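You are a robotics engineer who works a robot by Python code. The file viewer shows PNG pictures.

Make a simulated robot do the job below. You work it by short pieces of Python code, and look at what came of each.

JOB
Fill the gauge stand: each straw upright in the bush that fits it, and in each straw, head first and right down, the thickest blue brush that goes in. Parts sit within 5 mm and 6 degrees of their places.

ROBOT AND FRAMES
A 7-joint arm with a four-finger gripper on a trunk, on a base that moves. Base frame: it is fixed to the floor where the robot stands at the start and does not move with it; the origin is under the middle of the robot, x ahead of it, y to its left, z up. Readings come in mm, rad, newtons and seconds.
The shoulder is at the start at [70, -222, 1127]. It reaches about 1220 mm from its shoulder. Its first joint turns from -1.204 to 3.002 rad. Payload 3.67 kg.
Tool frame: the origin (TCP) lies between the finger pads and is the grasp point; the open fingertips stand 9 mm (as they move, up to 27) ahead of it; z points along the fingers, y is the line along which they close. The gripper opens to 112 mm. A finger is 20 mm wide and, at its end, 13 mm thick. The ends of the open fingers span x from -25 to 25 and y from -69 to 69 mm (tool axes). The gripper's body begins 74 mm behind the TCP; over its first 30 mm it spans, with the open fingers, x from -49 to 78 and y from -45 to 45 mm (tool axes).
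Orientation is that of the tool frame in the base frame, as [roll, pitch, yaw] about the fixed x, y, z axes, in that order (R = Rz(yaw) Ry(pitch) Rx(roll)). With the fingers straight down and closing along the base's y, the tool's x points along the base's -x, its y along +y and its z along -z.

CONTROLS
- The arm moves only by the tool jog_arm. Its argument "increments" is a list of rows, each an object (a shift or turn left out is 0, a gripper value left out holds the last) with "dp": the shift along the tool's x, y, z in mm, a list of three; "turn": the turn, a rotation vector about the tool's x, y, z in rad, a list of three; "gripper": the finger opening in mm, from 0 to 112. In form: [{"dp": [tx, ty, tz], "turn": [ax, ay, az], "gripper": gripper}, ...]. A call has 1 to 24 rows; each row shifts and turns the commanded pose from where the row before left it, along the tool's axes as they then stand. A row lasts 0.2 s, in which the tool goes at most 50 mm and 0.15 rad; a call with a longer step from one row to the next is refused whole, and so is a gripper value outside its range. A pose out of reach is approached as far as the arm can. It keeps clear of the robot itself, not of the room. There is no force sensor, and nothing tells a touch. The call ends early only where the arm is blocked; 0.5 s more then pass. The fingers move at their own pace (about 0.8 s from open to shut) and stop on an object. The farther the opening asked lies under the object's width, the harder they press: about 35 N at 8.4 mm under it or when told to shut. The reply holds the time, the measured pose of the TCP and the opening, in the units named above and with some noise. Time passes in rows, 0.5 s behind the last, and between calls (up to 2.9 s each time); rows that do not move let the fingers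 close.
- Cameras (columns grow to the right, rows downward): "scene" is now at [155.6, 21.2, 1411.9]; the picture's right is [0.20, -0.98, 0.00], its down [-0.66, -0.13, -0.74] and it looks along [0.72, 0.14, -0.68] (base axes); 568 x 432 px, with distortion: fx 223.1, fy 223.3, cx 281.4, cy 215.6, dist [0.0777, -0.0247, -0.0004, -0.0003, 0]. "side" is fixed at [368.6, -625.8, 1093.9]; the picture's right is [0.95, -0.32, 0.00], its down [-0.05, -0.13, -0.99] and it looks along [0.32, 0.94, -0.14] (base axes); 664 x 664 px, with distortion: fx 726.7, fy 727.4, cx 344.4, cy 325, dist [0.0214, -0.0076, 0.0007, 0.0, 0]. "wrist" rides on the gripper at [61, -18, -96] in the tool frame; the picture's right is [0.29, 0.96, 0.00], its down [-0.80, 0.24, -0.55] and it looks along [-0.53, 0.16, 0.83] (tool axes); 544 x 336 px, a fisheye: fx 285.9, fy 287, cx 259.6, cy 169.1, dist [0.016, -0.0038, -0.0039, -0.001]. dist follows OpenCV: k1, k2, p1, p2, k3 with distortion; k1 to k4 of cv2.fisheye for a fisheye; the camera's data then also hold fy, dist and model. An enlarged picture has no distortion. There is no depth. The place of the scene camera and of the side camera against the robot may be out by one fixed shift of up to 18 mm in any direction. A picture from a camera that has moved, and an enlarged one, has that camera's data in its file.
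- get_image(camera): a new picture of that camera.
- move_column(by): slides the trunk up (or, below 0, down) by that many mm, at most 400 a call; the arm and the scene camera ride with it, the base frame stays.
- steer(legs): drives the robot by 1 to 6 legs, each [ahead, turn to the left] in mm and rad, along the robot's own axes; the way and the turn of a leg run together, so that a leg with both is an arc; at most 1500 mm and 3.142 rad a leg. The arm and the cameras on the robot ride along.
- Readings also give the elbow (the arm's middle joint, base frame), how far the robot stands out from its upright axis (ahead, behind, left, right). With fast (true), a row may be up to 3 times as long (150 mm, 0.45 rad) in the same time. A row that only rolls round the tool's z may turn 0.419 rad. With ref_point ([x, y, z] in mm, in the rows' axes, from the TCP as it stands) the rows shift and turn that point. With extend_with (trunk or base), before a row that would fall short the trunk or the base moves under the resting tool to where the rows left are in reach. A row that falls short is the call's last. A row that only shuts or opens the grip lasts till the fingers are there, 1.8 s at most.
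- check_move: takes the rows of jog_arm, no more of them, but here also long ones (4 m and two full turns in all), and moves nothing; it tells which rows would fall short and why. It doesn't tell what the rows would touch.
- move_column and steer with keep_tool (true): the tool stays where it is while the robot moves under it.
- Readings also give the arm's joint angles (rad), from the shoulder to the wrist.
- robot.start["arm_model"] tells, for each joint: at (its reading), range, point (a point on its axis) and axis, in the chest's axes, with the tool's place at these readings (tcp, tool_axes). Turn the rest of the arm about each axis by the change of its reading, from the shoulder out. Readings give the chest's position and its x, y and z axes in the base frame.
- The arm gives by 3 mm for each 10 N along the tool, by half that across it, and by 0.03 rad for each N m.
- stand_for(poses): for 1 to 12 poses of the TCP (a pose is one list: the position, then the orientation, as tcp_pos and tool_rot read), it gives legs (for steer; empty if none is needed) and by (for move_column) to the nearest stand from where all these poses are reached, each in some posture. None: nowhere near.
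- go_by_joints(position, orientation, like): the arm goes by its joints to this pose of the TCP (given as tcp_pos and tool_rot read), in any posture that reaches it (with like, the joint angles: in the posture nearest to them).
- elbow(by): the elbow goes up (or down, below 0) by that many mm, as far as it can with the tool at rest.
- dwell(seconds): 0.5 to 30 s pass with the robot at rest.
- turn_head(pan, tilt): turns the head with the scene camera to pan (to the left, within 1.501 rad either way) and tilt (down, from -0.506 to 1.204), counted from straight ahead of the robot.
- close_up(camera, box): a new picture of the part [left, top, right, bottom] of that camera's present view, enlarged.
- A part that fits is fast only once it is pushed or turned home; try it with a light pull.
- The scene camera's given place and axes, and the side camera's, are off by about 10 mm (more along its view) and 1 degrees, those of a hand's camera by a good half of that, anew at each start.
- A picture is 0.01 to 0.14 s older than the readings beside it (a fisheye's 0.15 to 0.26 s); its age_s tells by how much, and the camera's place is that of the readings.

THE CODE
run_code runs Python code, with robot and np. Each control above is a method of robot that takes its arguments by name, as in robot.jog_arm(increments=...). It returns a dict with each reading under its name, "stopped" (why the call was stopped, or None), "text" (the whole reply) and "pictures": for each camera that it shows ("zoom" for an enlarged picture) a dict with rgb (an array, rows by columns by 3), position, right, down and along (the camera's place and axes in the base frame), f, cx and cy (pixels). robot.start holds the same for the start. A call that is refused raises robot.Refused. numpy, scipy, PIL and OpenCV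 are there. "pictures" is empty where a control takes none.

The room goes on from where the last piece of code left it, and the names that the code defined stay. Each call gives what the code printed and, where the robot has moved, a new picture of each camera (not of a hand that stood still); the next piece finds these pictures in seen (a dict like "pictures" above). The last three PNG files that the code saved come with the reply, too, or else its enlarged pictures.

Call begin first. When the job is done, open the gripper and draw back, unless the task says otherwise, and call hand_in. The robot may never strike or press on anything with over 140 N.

Request:
begin()

```text
The code runs in /workdir/runs/start0.
time_s: 0.0
tcp_pos: [337.3, 406.6, 1066.0]
tool_rot: [3.141, 0.0, -3.141]
grip_width: 112.1
joint angles: [2.016, -0.286, 1.63, 1.742, 1.981, 1.433, -1.129]
elbow: [513.4, -39.9, 1339.9]
trunk travel left (down, up): [-575.0, 265.0]
robot x, y, heading: [-1.8, 1.3, 0.001]
stands out: [605.0, 280.0, 485.0, 305.0]
chest position: [0.7, 0.1, 1125.9]
chest axes: [[1.0, 0.0, -0.0002], [0.0, 1.0, 0.0], [0.0002, 0.0, 1.0]]
head pan, tilt: [0.199, 0.745]
at 0 s; pictures: scene, wrist, side
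```

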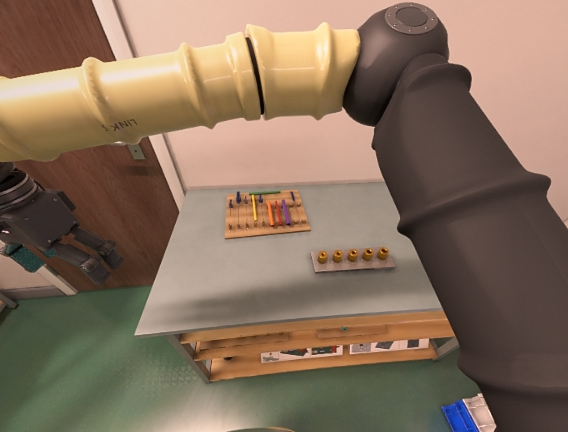

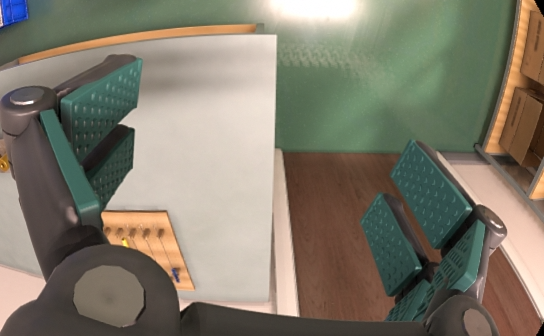

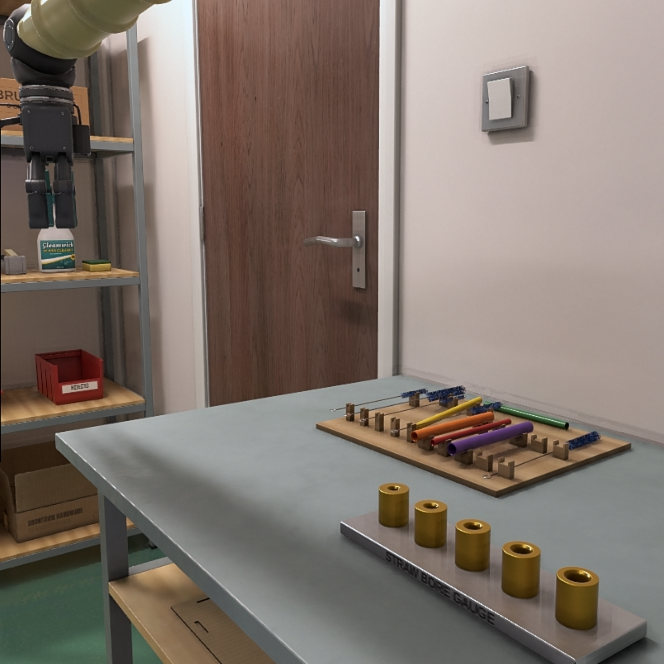

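```python
import json
from PIL import Image
print(robot.start.keys())
print(robot.start['arm_model'])
for k,v in robot.start['pictures'].items():
    print(k,{a:b for a,b in v.items() if a!='rgb'})
r=robot.close_up(camera='side',box=[300,360,660,520])
Image.fromarray(r['pictures']['zoom']['rgb']).save('a.png')
print({a:b for a,b in r['pictures']['zoom'].items() if a!='rgb'})
r=robot.close_up(camera='side',box=[320,460,660,664])
Image.fromarray(r['pictures']['zoom']['rgb']).save('b.png')
r=robot.close_up(camera='scene',box=[215,175,325,250])
Image.fromarray(r['pictures']['zoom']['rgb']).save('c.png')
```

```text
dict_keys(['stopped', 'text', 'time_s', 'tcp_pos', 'tool_rot', 'grip_width', 'joint angles', 'elbow', 'trunk travel left (down, up)', 'robot x, y, heading', 'stands out', 'chest position', 'chest axes', 'head pan, tilt', 'pictures', 'arm_model'])
{'at': [2.01638, -0.28554, 1.63014, 1.74131, 1.98182, 1.43361, -1.12993], 'range': [[-1.15192, 2.96706], [-0.40143, 2.56563], [-2.56563, 2.56563], [0.03491, 2.51327], [-2.86234, 2.86234], [-2.00713, 2.00713], [-3.00197, 3.00197]], 'point': [[69.8, -136.2, 0.1], [69.8, -221.5, 0.1], [204.9, -177.6, 64.6], [509.8, -40.1, 212.7], [474.4, 113.7, 206.2], [336.6, 406.2, 161.5], [336.7, 406.2, 106.5]], 'axis': [[0.0, -1.0, 0.0], [0.4311, 0.0, -0.9023], [0.8658, 0.2816, 0.4137], [-0.4152, -0.057, 0.9079], [-0.4221, 0.8961, -0.1368], [-0.9046, -0.4262, -0.0005], [0.0005, 0.0002, -1.0]], 'slides': [False, False, False, False, False, False, False], 'tcp': [336.8, 406.2, -60.0], 'tool_axes': [[-1.0, 0.0005, -0.0005], [0.0005, 1.0, 0.0002], [0.0005, 0.0002, -1.0]]}
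scene {'position': array([ 155.6,   21.2, 1411.9]), 'right': array([ 0.1972, -0.9804,  0.    ]), 'down': array([-0.6645, -0.1337, -0.7352]), 'along': array([ 0.7208,  0.145 , -0.6778]), 'f': 223.1, 'cx': 281.4, 'cy': 215.6, 'fy': 223.3, 'dist': array([ 0.0777, -0.0247, -0.0004, -0.0003,  0.    ]), 'model': 'radial', 'age_s': 0.014}
wrist {'position': array([ 276.1,  387.6, 1161.8]), 'right': array([-2.869e-01,  9.579e-01,  8.000e-04]), 'down': array([0.7972, 0.2384, 0.5547]), 'along': array([ 0.5311,  0.1599, -0.8321]), 'f': 285.9, 'cx': 259.6, 'cy': 169.1, 'fy': 287.0, 'dist': array([ 0.016 , -0.0038, -0.0039, -0.001 ]), 'model': 'fisheye', 'age_s': 0.201}
side {'position': array([ 368.6, -625.8, 1093.9]), 'right': array([ 0.9472, -0.3205,  0.    ]), 'down': array([-0.0455, -0.1345, -0.9899]), 'along': array([ 0.3173,  0.9376, -0.142 ]), 'f': 726.7, 'cx': 344.4, 'cy': 325.0, 'fy': 727.4, 'dist': array([ 0.0214, -0.0076,  0.0007,  0.    ,  0.    ]), 'model': 'radial', 'age_s': 0.036}
{'position': array([ 368.6, -625.8, 1093.9]), 'right': array([ 0.9472, -0.3205,  0.    ]), 'down': array([-0.0455, -0.1345, -0.9899]), 'along': array([ 0.3173,  0.9376, -0.142 ]), 'f': 1344.8, 'cx': 82.0, 'cy': 119.9, 'age_s': 0.036}
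at 0 s; pictures: a.png, b.png, c.png
```

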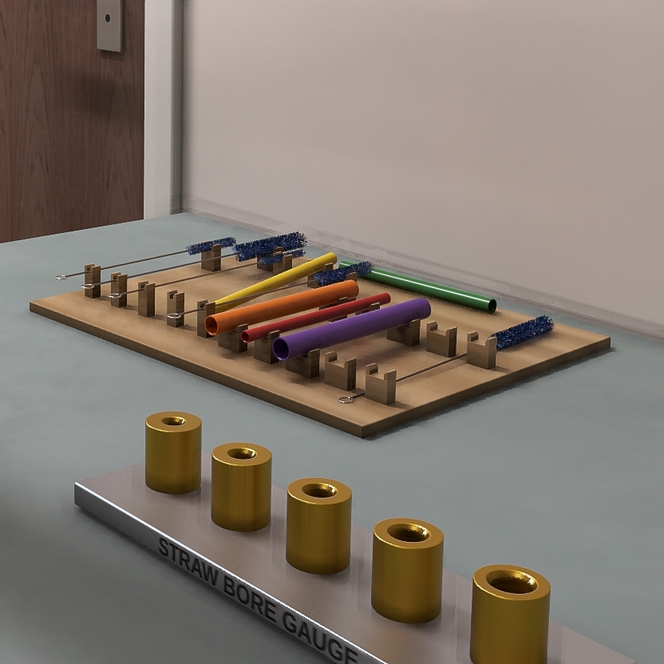

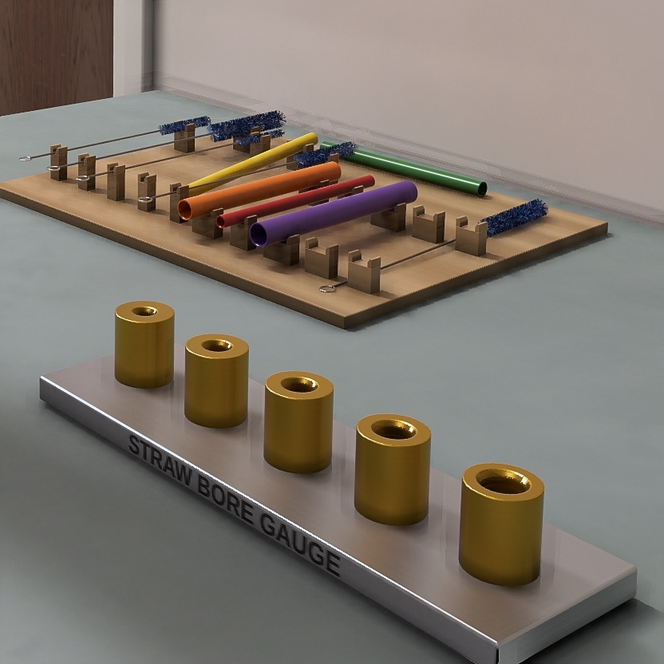

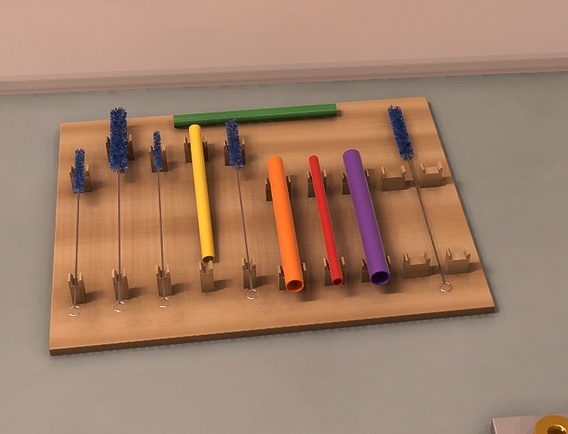

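```python
import cv2
from scipy.spatial.transform import Rotation as Rot
def save(p,name,scale=1):
    im=Image.fromarray(p['rgb'] if isinstance(p,dict) else p)
    if scale!=1: im=im.resize((int(im.width*scale),int(im.height*scale)),Image.LANCZOS)
    im.save(name)
def zoom(cam,box,name=None,scale=1):
    r=robot.close_up(camera=cam,box=[int(b) for b in box]); p=r['pictures']['zoom']
    if name: save(p,name,scale)
    return p
def ray(p,u,v):
    fx=p['f']; fy=p.get('fy',fx)
    if p.get('model')=='fisheye':
        K=np.array([[fx,0,p['cx']],[0,fy,p['cy']],[0,0,1.]])
        x,y=cv2.fisheye.undistortPoints(np.array([[[u,v]]],float),K,np.array(p['dist'],float))[0,0]
    elif p.get('model')=='radial':
        K=np.array([[fx,0,p['cx']],[0,fy,p['cy']],[0,0,1.]])
        x,y=cv2.undistortPoints(np.array([[[u,v]]],float),K,np.array(p['dist'],float))[0,0]
    else:
        x,y=(u-p['cx'])/fx,(v-p['cy'])/fy
    d=x*np.array(p['right'])+y*np.array(p['down'])+np.array(p['along'])
    return np.array(p['position'],float),d/np.linalg.norm(d)
def proj(p,X):
    d=np.array(X,float)-np.array(p['position'])
    c=np.array([d@p['right'],d@p['down'],d@p['along']])
    fx=p['f']; fy=p.get('fy',fx)
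    K=np.array([[fx,0,p['cx']],[0,fy,p['cy']],[0,0,1.]])
    if p.get('model')=='fisheye':
        return cv2.fisheye.projectPoints(c.reshape(1,1,3),np.zeros(3),np.zeros(3),K,np.array(p['dist'],float))[0][0,0]
    elif p.get('model')=='radial':
        return cv2.projectPoints(c.reshape(1,1,3),np.zeros(3),np.zeros(3),K,np.array(p['dist'],float))[0][0,0]
    return np.array([fx*c[0]/c[2]+p['cx'],fy*c[1]/c[2]+p['cy']])
def atz(p,u,v,z):
    o,d=ray(p,u,v); return o+d*(z-o[2])/d[2]
def tri(rays):
    A=np.zeros((3,3));b=np.zeros(3)
    for o,d in rays:
        M=np.eye(3)-np.outer(d,d);A+=M;b+=M@o
    X=np.linalg.solve(A,b)
    return X,[round(float(np.linalg.norm(np.cross(X-o,d))),2) for o,d in rays]
np.set_printoptions(precision=2,suppress=True,linewidth=160)
S0=robot.start['pictures']
zs1=zoom('side',[310,370,470,470],'a.png',1.5)
zs2=zoom('side',[470,380,640,500],'b.png',1.5)
zc1=zoom('scene',[300,235,405,285],'c.png',1.5)
```

```text
at 0 s; pictures: a.png, b.png, c.png
```

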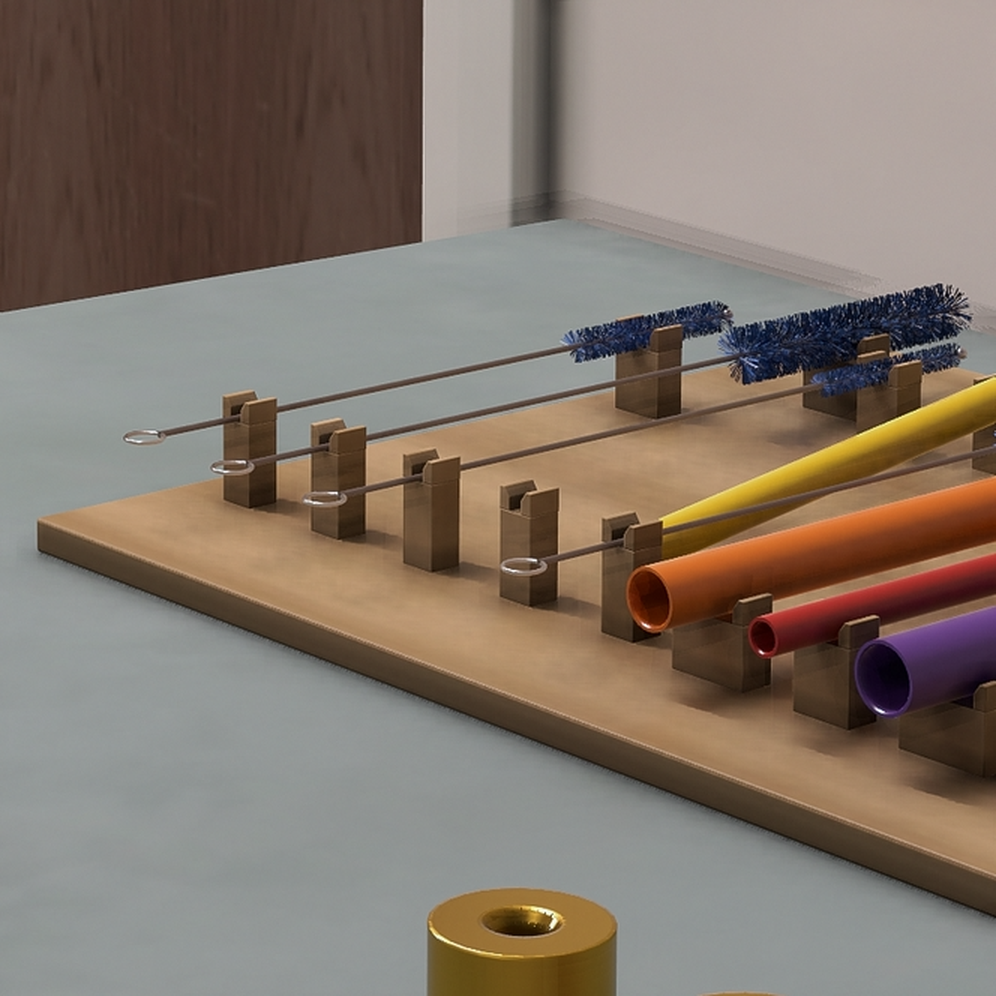

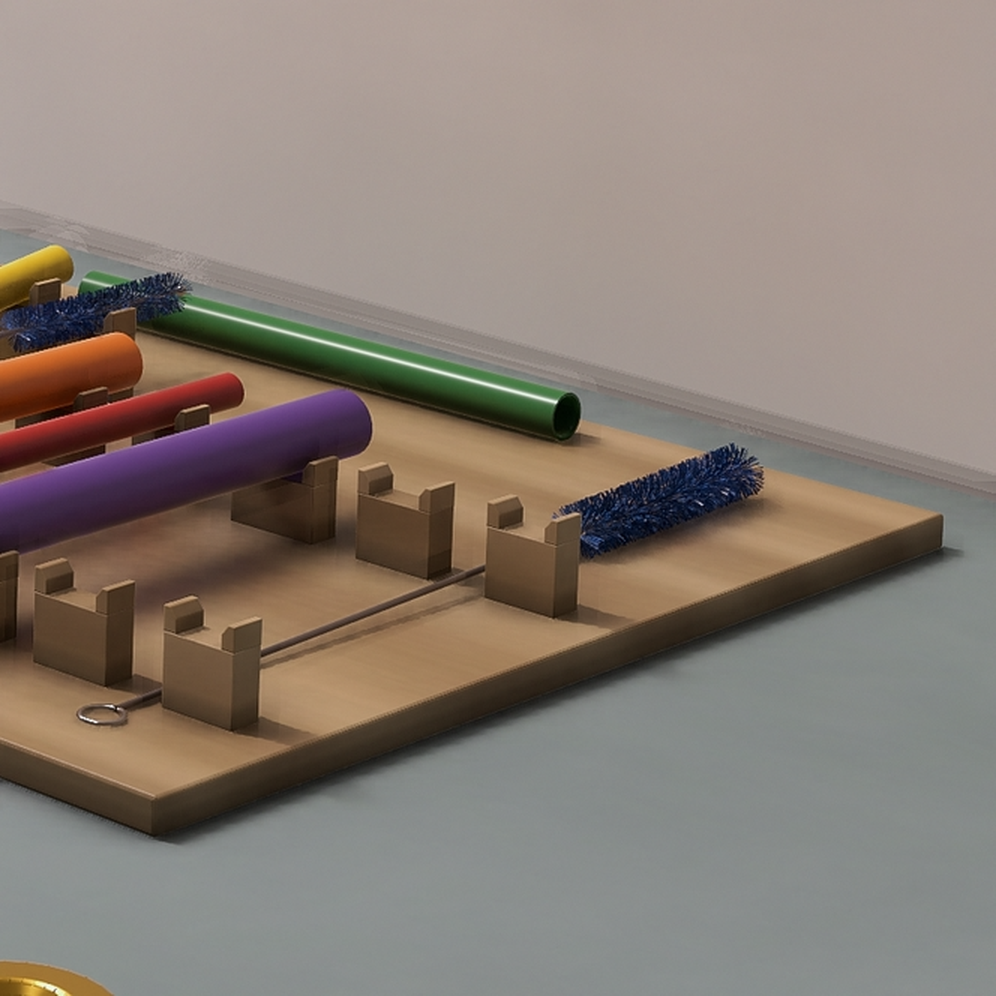

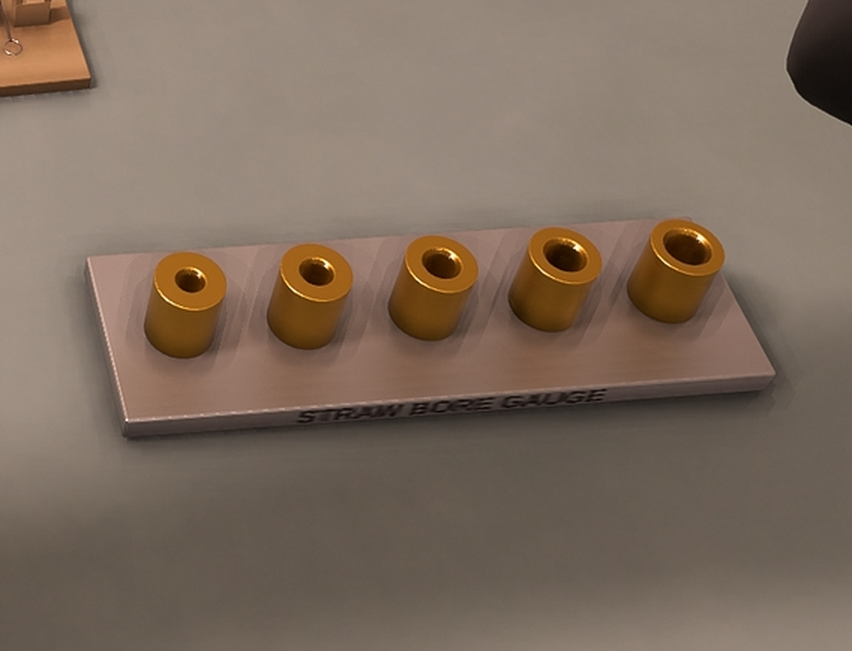

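```python
sd=S0['side']
for a,b in zip([(394,488),(431,505),(472,524),(521,548),(577,574)],[(190,279),(317,271),(441,263),(564,254),(688,246)]):
    print(tri([ray(sd,*a),ray(zc1,b[0]/1.5,b[1]/1.5)]))
zc2=zoom('scene',[215,175,325,250],'c.png',2)
# rack corners
print(tri([ray(zs1,38/1.5,519/1.5),ray(zc2,50,349)]))
print(tri([ray(zs2,156/1.5,799/1.5),ray(zc2,495,306)]))
print(tri([ray(zs2,943/1.5,515/1.5),ray(zc2,427,97)]))
print(tri([ray(sd,56,434),ray(S0['scene'],135,333)]))
print(tri([ray(sd,397,375),ray(S0['scene'],187,190)]))
```

```text
(array([617.75, -21.71, 842.76]), [5.41, 5.41])
(array([632.5 , -69.82, 842.23]), [6.03, 6.03])
(array([ 646.8 , -117.27,  841.9 ]), [6.48, 6.48])
(array([ 662.79, -165.34,  839.95]), [6.71, 6.71])
(array([ 677.47, -214.  ,  839.64]), [7.23, 7.23])
(array([645.3 , 325.8 , 809.86]), [4.18, 4.18])
(array([755.74,  26.47, 804.33]), [6.26, 6.26])
(array([999.6 , 111.37, 806.92]), [7.32, 7.32])
(array([305.41, 424.29, 803.08]), [1.22, 1.22])
(array([885.37, 601.35, 807.28]), [2.79, 2.79])
at 0 s; pictures: c.png
```

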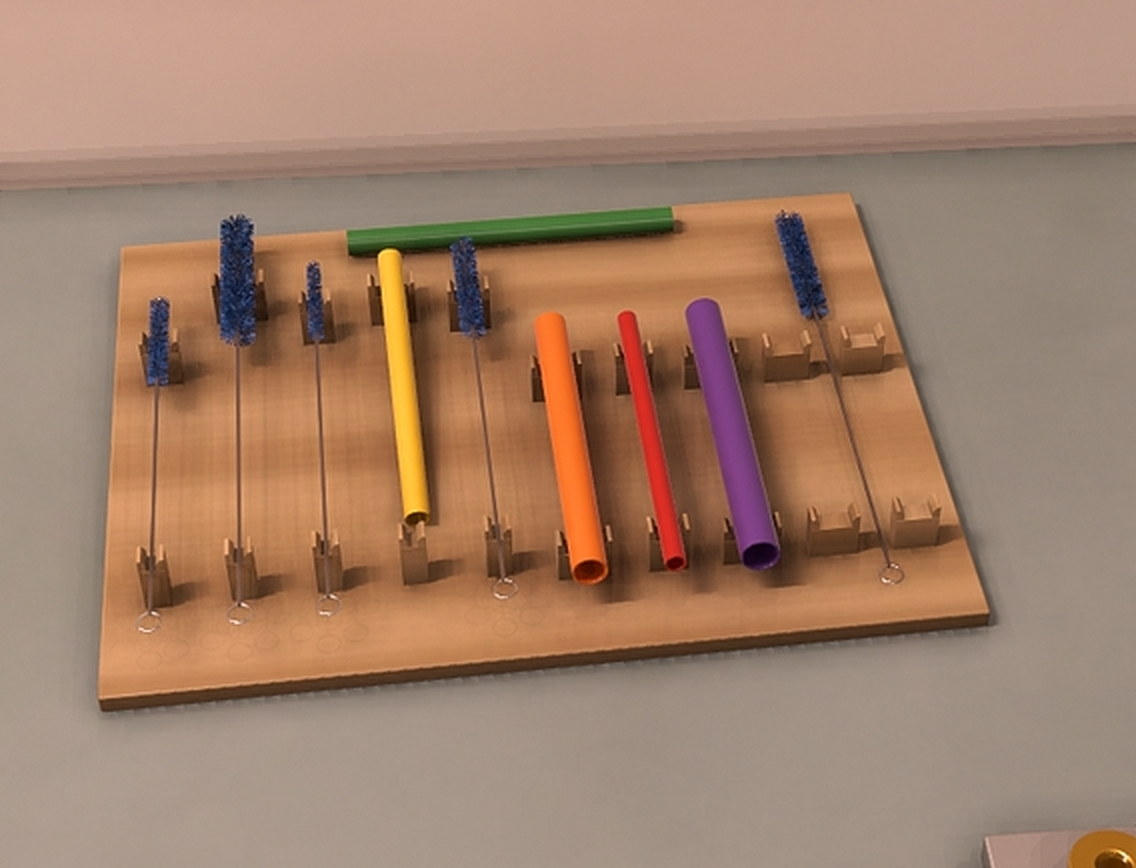

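```python
def Rm(rpy): return Rot.from_euler('xyz',rpy).as_matrix()
def rpy(R): return Rot.from_matrix(R).as_euler('xyz')
class St: pass
st=St(); st.last=robot.start; st.P=np.array(robot.start['tcp_pos'],float); st.R=Rm(robot.start['tool_rot'])
def meas(r=None):
    r=r or st.last
    return np.array(r['tcp_pos'],float),Rm(r['tool_rot'])
def rows_to(P0,R0,P1,R1,step=40,ang=0.12,grip=None):
    rv=Rot.from_matrix(R0.T@R1).as_rotvec()
    n=max(1,int(np.ceil(np.linalg.norm(P1-P0)/step-1e-9)),int(np.ceil(np.linalg.norm(rv)/ang-1e-9)))
    rows=[];R=R0.copy();dR=Rot.from_rotvec(rv/n).as_matrix()
    for i in range(n):
        row={'dp':[float(a) for a in R.T@((P1-P0)/n)],'turn':[float(a) for a in rv/n]}
        if grip is not None: row['gripper']=float(grip)
        rows.append(row);R=R@dR
    return rows
def report(r):
    P,R=meas(r)
    e=P-st.P; ev=Rot.from_matrix(R@st.R.T).as_rotvec()
    print('t',r['time_s'],'tcp',P,'err',e,'rerr(mrad)',ev*1000,'grip',r['grip_width'],'stopped',r['stopped'])
def move(P,R=None,step=40,ang=0.12,grip=None,quiet=False,**kw):
    P=np.array(P,float); R=st.R if R is None else R
    rows=rows_to(st.P,st.R,P,R,step,ang,grip)
    for i in range(0,len(rows),24):
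        r=robot.jog_arm(increments=rows[i:i+24],**kw); st.last=r
        if r['stopped']:
            print('STOPPED',r['text']); st.P,st.R=meas(r); raise RuntimeError('stopped')
    st.P,st.R=P.copy(),R.copy()
    if not quiet: report(r)
    return r
def Rdown(yaw_deg):
    # fingers down, tool -x along heading yaw
    a=np.radians(yaw_deg); x=-np.array([np.cos(a),np.sin(a),0]); z=np.array([0,0,-1.]); return np.column_stack([x,np.cross(z,x),z])
def Rhor(yaw_deg,up=1):
    a=np.radians(yaw_deg); z=np.array([np.cos(a),np.sin(a),0]); x=np.array([0,0,1.*up]); return np.column_stack([x,np.cross(z,x),z])
print(robot.check_move(increments=rows_to(st.P,st.R,np.array([680,190,980.]),Rdown(19)))['text'])
```

```text
every row is in reach
at 0 s; pictures: scene, wrist, side
```

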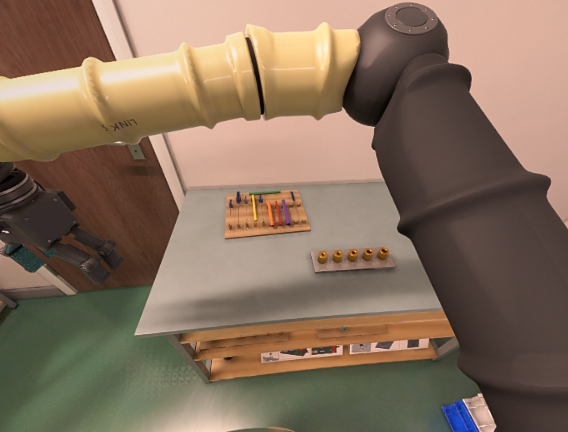

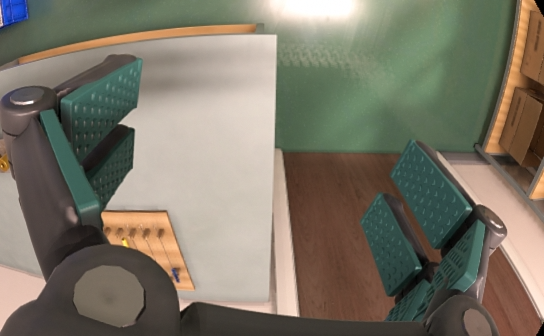

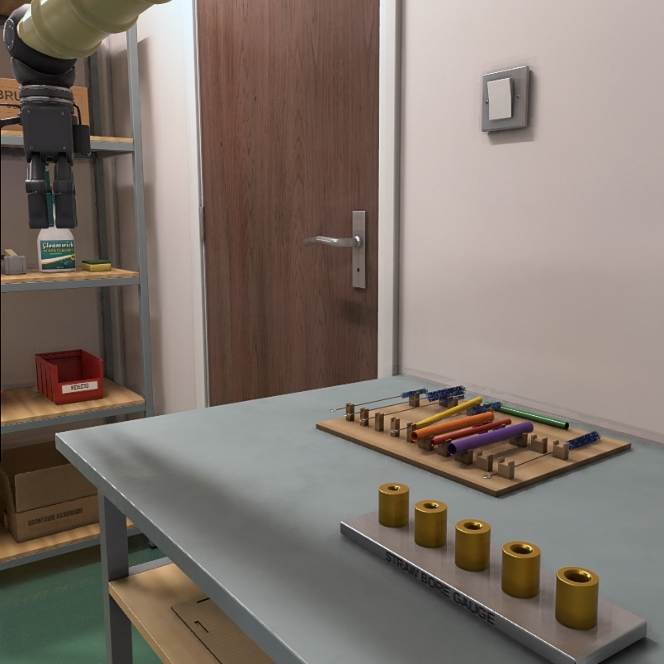

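```python
r=move([730,190,960],Rdown(19))
print(r['text'])
```

```text
t 2.9 tcp [731.4 187.5 960.8] err [ 1.4 -2.5  0.8] rerr(mrad) [-0.44  6.19 -3.02] grip 112.1 stopped None
time_s: 2.9
tcp_pos: [731.4, 187.5, 960.8]
tool_rot: [3.14, -0.006, -2.813]
grip_width: 112.1
joint angles: [1.77, 0.157, 1.419, 1.504, 1.782, 1.468, -2.149]
elbow: [579.2, -266.1, 1224.3]
joints allow a turn about the tool's z of: [5.585, -0.873]
trunk travel left (down, up): [-575.0, 265.0]
robot x, y, heading: [-1.8, 1.3, 0.001]
stands out: [785.0, 280.0, 300.0, 345.0]
chest position: [0.4, 0.1, 1125.9]
chest axes: [[1.0, 0.0001, 0.0001], [-0.0001, 1.0, 0.0], [-0.0001, 0.0, 1.0]]
head pan, tilt: [0.199, 0.745]
at 3 s; pictures: scene, wrist, side
```

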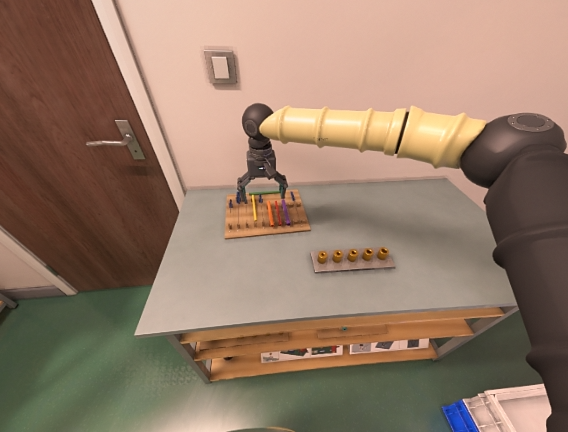

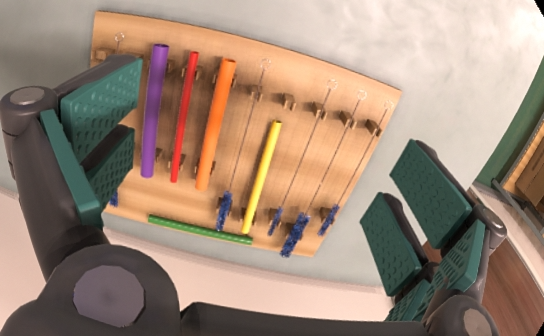

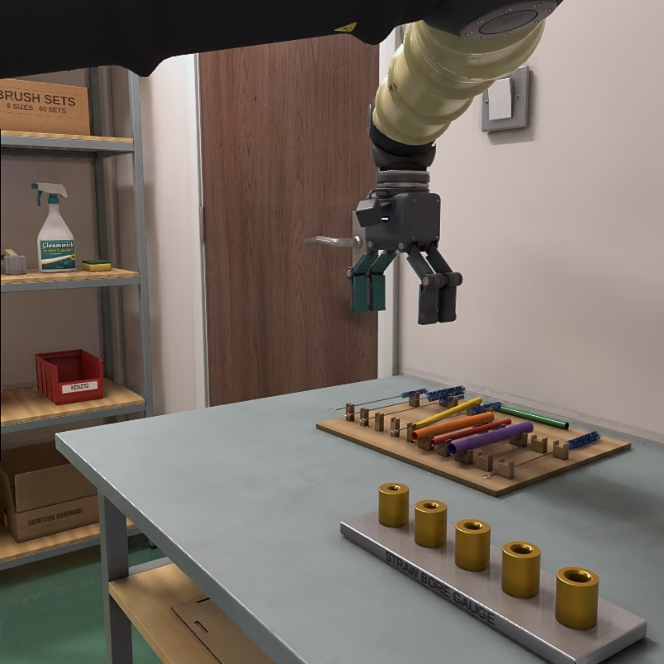

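```python
for i in range(5):
    r=robot.dwell(seconds=0.5); print(r['tcp_pos'],r['tool_rot'],r['joint angles'],r['chest position'])
for i in range(3):
    r=robot.get_image(camera='wrist'); p=r['pictures']['wrist']; print(r.keys()) if i==0 else None
    print(p['position'],p['right']*100,p['along']*100)
z=zoom('wrist',[130,30,290,200],'a.png',2)
print({a:b for a,b in z.items() if a!='rgb'},z['rgb'].shape)
z=zoom('wrist',[200,150,360,270],'b.png',2)
print({a:b for a,b in z.items() if a!='rgb'},z['rgb'].shape)
```

```text
[731.4, 187.7, 960.8] [-3.141, -0.004, -2.813] [1.772, 0.157, 1.419, 1.506, 1.778, 1.468, -2.145] [0.6, 0.1, 1125.9]
[731.4, 187.6, 960.7] [-3.141, -0.004, -2.813] [1.772, 0.157, 1.419, 1.506, 1.778, 1.468, -2.145] [0.8, -0.1, 1125.9]
[731.4, 187.7, 960.7] [-3.141, -0.004, -2.813] [1.772, 0.157, 1.419, 1.506, 1.778, 1.468, -2.145] [0.8, -0.1, 1125.9]
[731.4, 187.7, 960.7] [-3.141, -0.004, -2.813] [1.772, 0.157, 1.419, 1.506, 1.778, 1.468, -2.145] [0.7, -0.1, 1125.9]
[731.4, 187.7, 960.7] [-3.141, -0.004, -2.813] [1.772, 0.157, 1.419, 1.506, 1.778, 1.468, -2.145] [0.8, -0.1, 1125.9]
dict_keys(['stopped', 'text', 'taken', 'pictures'])
[ 679.7  151.1 1055. ] [-58.27  81.26   0.13] [ 44.79  32.25 -83.39]
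[ 679.7  151.1 1055. ] [-58.27  81.26   0.13] [ 44.79  32.25 -83.39]
[ 679.7  151.1 1055. ] [-58.27  81.26   0.13] [ 44.79  32.25 -83.39]
{'position': array([ 679.7,  151.1, 1055. ]), 'right': array([-0.58,  0.81,  0.  ]), 'down': array([0.68, 0.49, 0.55]), 'along': array([ 0.45,  0.32, -0.83]), 'f': 797.0, 'cx': 437.0, 'cy': 451.5, 'age_s': 0.196} (544, 544, 3)
{'position': array([ 679.7,  151.1, 1055. ]), 'right': array([-0.58,  0.81,  0.  ]), 'down': array([0.68, 0.49, 0.55]), 'along': array([ 0.45,  0.32, -0.83]), 'f': 903.8, 'cx': 198.9, 'cy': 130.5, 'age_s': 0.196} (544, 544, 3)
at 5 s; pictures: scene, wrist, side, a.png, b.png
```

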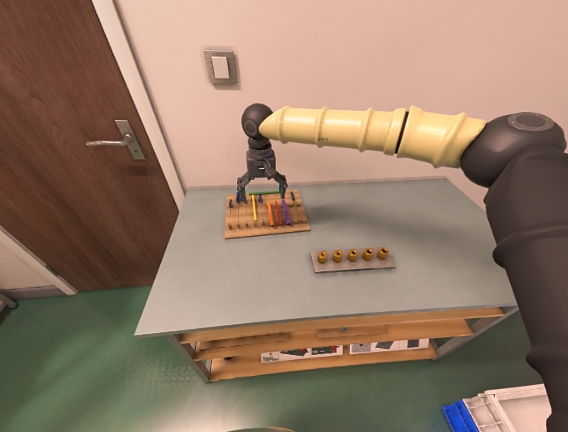

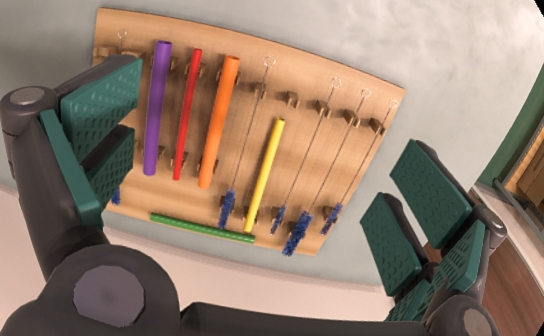

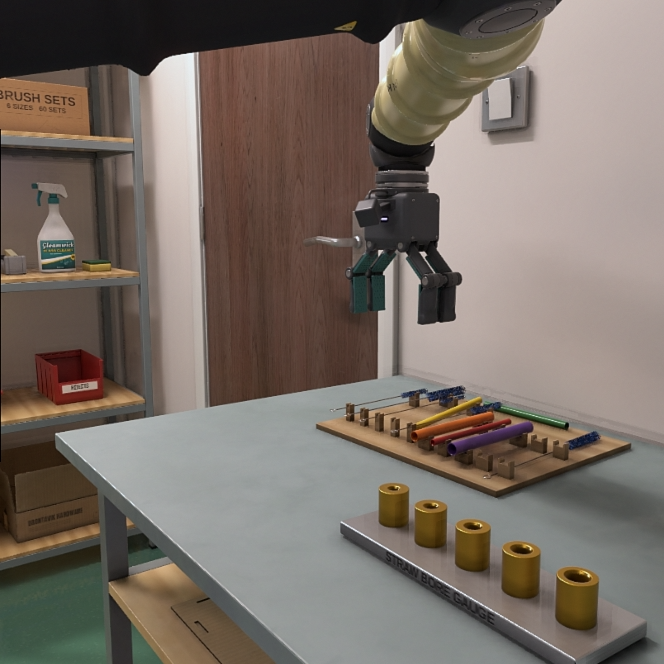

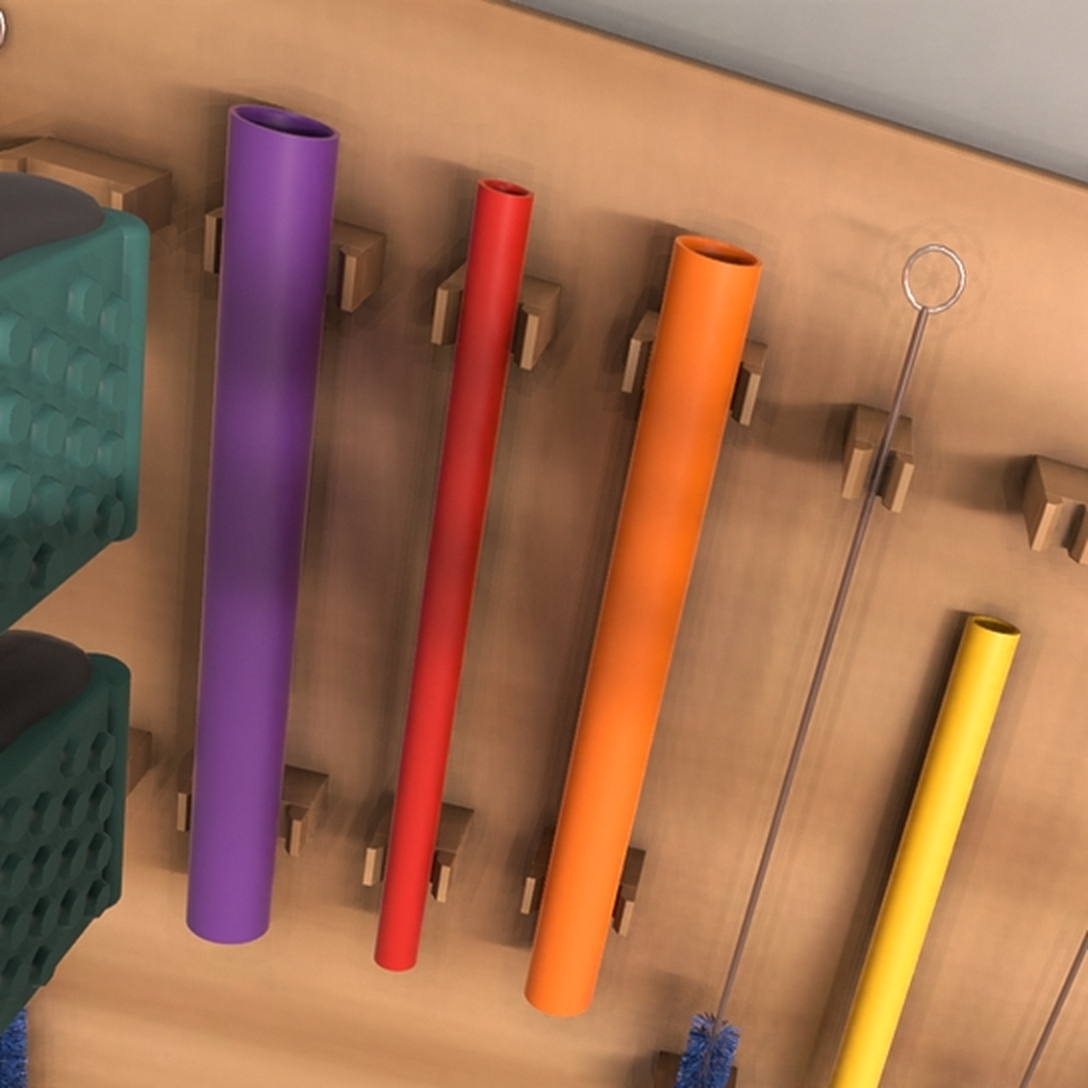

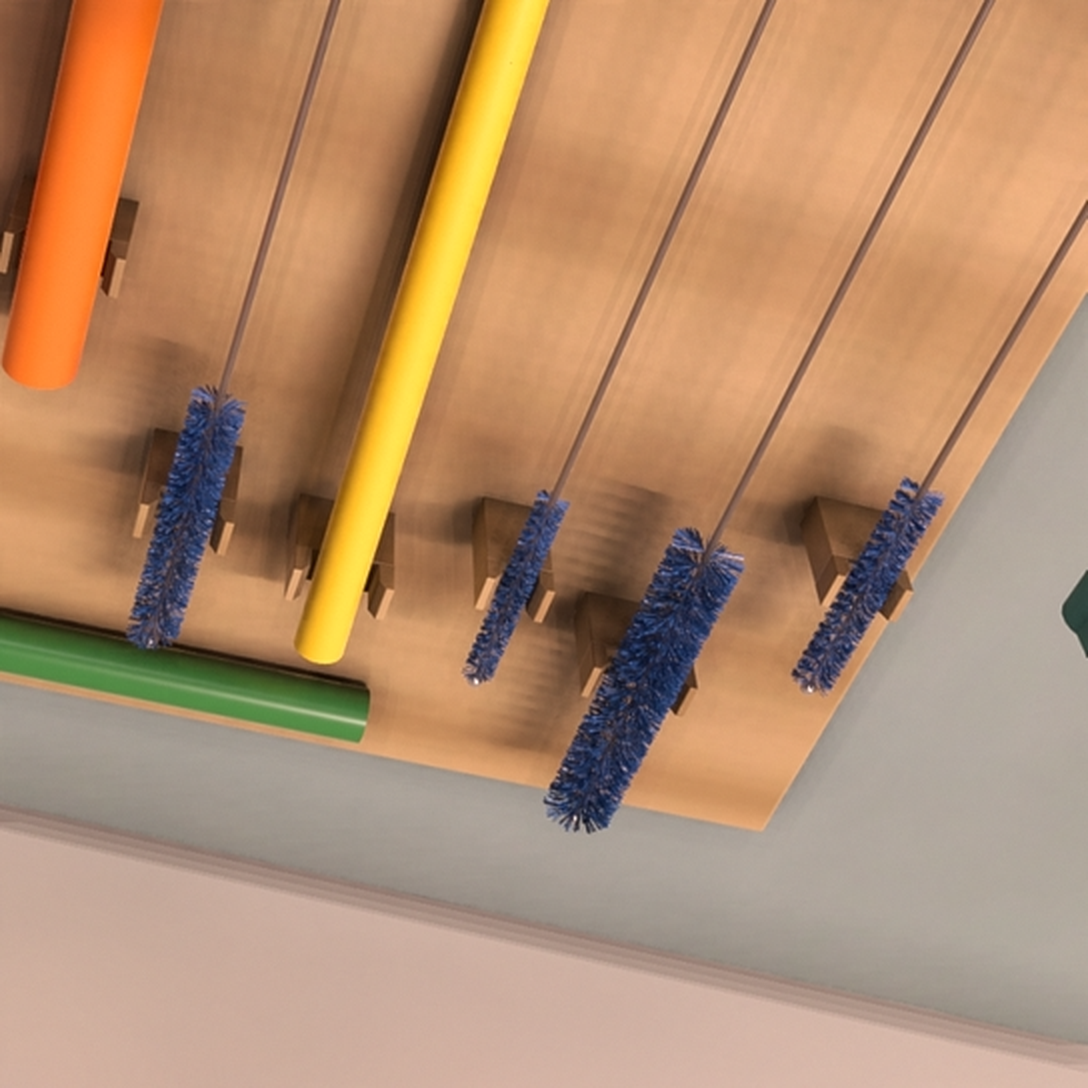

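```python
import time
for i in range(3):
    r=robot.jog_arm(increments=[{'dp':[0,0,0]}]); st.last=r; report(r)
views=[]
def settle(s=0.6):
    r=robot.dwell(seconds=s); st.last=r; return r
def wview(tiles=((100,10,280,190),(240,10,420,190),(100,130,280,310),(240,130,420,310))):
    r=settle()
    t0=time.time()
    v={'P':meas(r)[0],'R':meas(r)[1],'full':robot.get_image(camera='wrist')['pictures']['wrist'],'z':[zoom('wrist',b) for b in tiles]}
    views.append(v); print('view',len(views)-1,'took',round(time.time()-t0,1)); return v
v=wview()
p=v['full']
print(v['R'].T@(p['position']-v['P']), (v['R'].T@np.column_stack([p['right'],p['down'],p['along']])).round(4).tolist())
move([790,150,930],Rdown(19)); wview()
move([720,270,930],Rdown(-15)); wview()
move([800,130,940],Rdown(55)); wview()
Image.fromarray(np.vstack([np.hstack([views[0]['full']['rgb'],views[1]['full']['rgb']]),np.hstack([views[2]['full']['rgb'],views[3]['full']['rgb']])])).save('a.png')
print(st.last['text'])
```

```text
t 5.7 tcp [731.4 187.7 960.7] err [ 1.4 -2.3  0.7] rerr(mrad) [-1.86  3.59 -3.02] grip 112.1 stopped None
t 6.0 tcp [731.4 187.7 960.7] err [ 1.4 -2.3  0.7] rerr(mrad) [-1.86  3.59 -3.02] grip 112.1 stopped None
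t 6.3 tcp [731.4 187.7 960.7] err [ 1.4 -2.3  0.7] rerr(mrad) [-1.86  3.59 -3.02] grip 112.1 stopped None
view 0 took 7.4
[ 61.15 -18.11 -94.05] [[0.2893, -0.7962, -0.5313], [0.9572, 0.2402, 0.1612], [-0.0007, -0.5551, 0.8317]]
t 7.9 tcp [790.7 148.  930.8] err [ 0.7 -2.   0.8] rerr(mrad) [-1.86  3.59 -3.02] grip 112.1 stopped None
view 1 took 7.7
t 9.9 tcp [720.9 270.1 932.6] err [0.9 0.1 2.6] rerr(mrad) [-5.73 -3.64 -0.8 ] grip 112.1 stopped None
view 2 took 7.5
t 13.2 tcp [800.9 129.2 942.3] err [ 0.9 -0.8  2.3] rerr(mrad) [ 2.37 -3.6   1.66] grip 112.1 stopped None
view 3 took 7.6
time_s: 13.8
tcp_pos: [800.9, 128.8, 942.4]
tool_rot: [-3.139, 0.004, -2.182]
grip_width: 112.1
joint angles: [1.723, 0.22, 1.426, 1.408, 1.733, 1.484, -2.929]
elbow: [579.0, -298.9, 1198.5]
trunk travel left (down, up): [-575.0, 265.0]
robot x, y, heading: [-1.8, 1.3, 0.001]
stands out: [877.0, 280.0, 300.0, 383.0]
chest position: [0.5, -1.5, 1124.6]
chest axes: [[1.0, -0.0001, -0.0002], [0.0001, 1.0, 0.0003], [0.0002, -0.0003, 1.0]]
head pan, tilt: [0.199, 0.745]
at 14 s; pictures: scene, wrist, side, a.png
```

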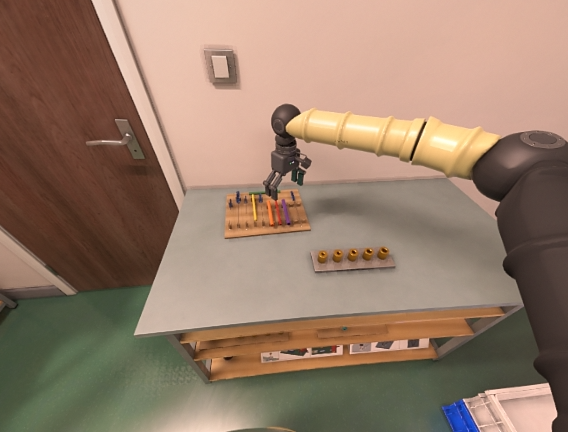

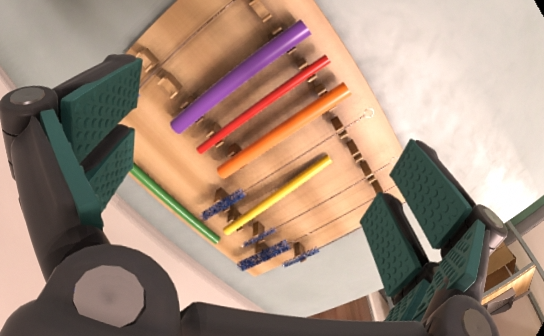

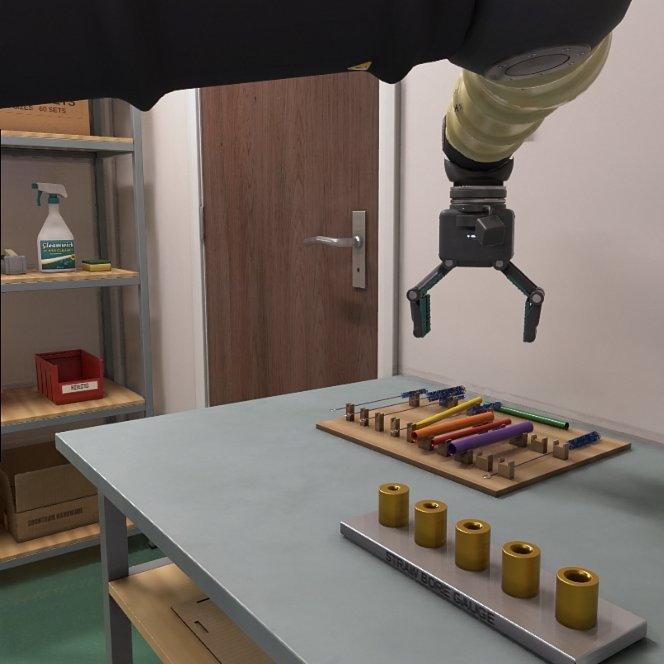

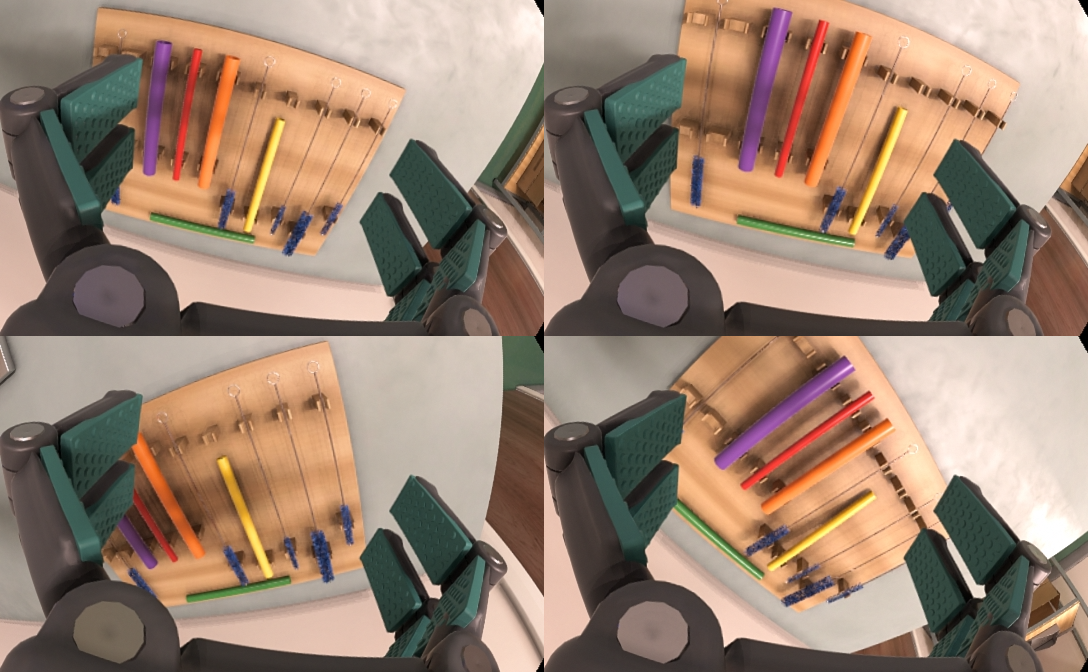

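```python
def camR(p): return np.column_stack([p['right'],p['down'],p['along']])
P,R=meas(robot.start); p=S0['wrist']; print(R.T@(p['position']-P), Rot.from_matrix(R.T@camR(p)).as_rotvec()*1000)
for v in views:
    p=v['full']; print(v['R'].T@(p['position']-v['P']), Rot.from_matrix(v['R'].T@camR(p)).as_rotvec()*1000)
```

```text
[ 61.21 -18.91 -95.81] [-504.53 -375.43 1241.21]
[ 61.15 -18.11 -94.05] [-505.93 -374.7  1238.34]
[ 61.09 -18.88 -96.43] [-502.81 -374.76 1241.55]
[ 59.82 -18.46 -95.17] [-503.28 -375.52 1240.54]
[ 61.37 -19.46 -95.2 ] [-503.91 -375.49 1239.95]
at 14 s; pictures: none, as the robot has not moved
```

```python
def tilt(R,axis,deg):
    e=np.zeros(3); e['xyz'.index(axis)]=1
    return R@Rot.from_rotvec(e*np.radians(deg)).as_matrix()
move([830,200,930],tilt(Rdown(19),'y',30)); wview()
move([760,170,920],tilt(Rdown(19),'x',25)); wview()
move([780,210,930],tilt(Rdown(19),'x',-25)); wview()
move([780,220,940],Rdown(-60)); wview()
move([830,210,940],Rdown(-130)); wview()
move([780,170,900],Rdown(10)); wview()
Image.fromarray(np.vstack([np.hstack([views[i]['full']['rgb'],views[i+1]['full']['rgb']]) for i in (4,6,8)])).save('a.png')
```

```text
t 15.7 tcp [831.2 199.1 931. ] err [ 1.2 -0.9  1. ] rerr(mrad) [-2.41  2.77 -2.22] grip 112.1 stopped None
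view 4 took 8.0
t 18.0 tcp [760.3 170.2 919.2] err [ 0.3  0.2 -0.8] rerr(mrad) [ 7.06 -2.86  0.99] grip 112.1 stopped None
view 5 took 7.8
t 20.7 tcp [779.7 208.4 931.1] err [-0.3 -1.6  1.1] rerr(mrad) [ 0.27 -3.08 -4.02] grip 112.1 stopped None
view 6 took 8.0
t 24.2 tcp [780.5 218.9 941.5] err [ 0.5 -1.1  1.5] rerr(mrad) [ 1.44  1.51 -1.39] grip 112.1 stopped None
view 7 took 8.0
t 27.4 tcp [830.  208.2 940.8] err [ 0.  -1.8  0.8] rerr(mrad) [ 2.07  5.57 -3.67] grip 112.1 stopped None
view 8 took 8.3
t 32.6 tcp [779.6 168.8 901.6] err [-0.4 -1.2  1.6] rerr(mrad) [ 6.03 -1.97  3.07] grip 112.1 stopped None
view 9 took 8.2
at 33 s; pictures: scene, wrist, side, a.png
```

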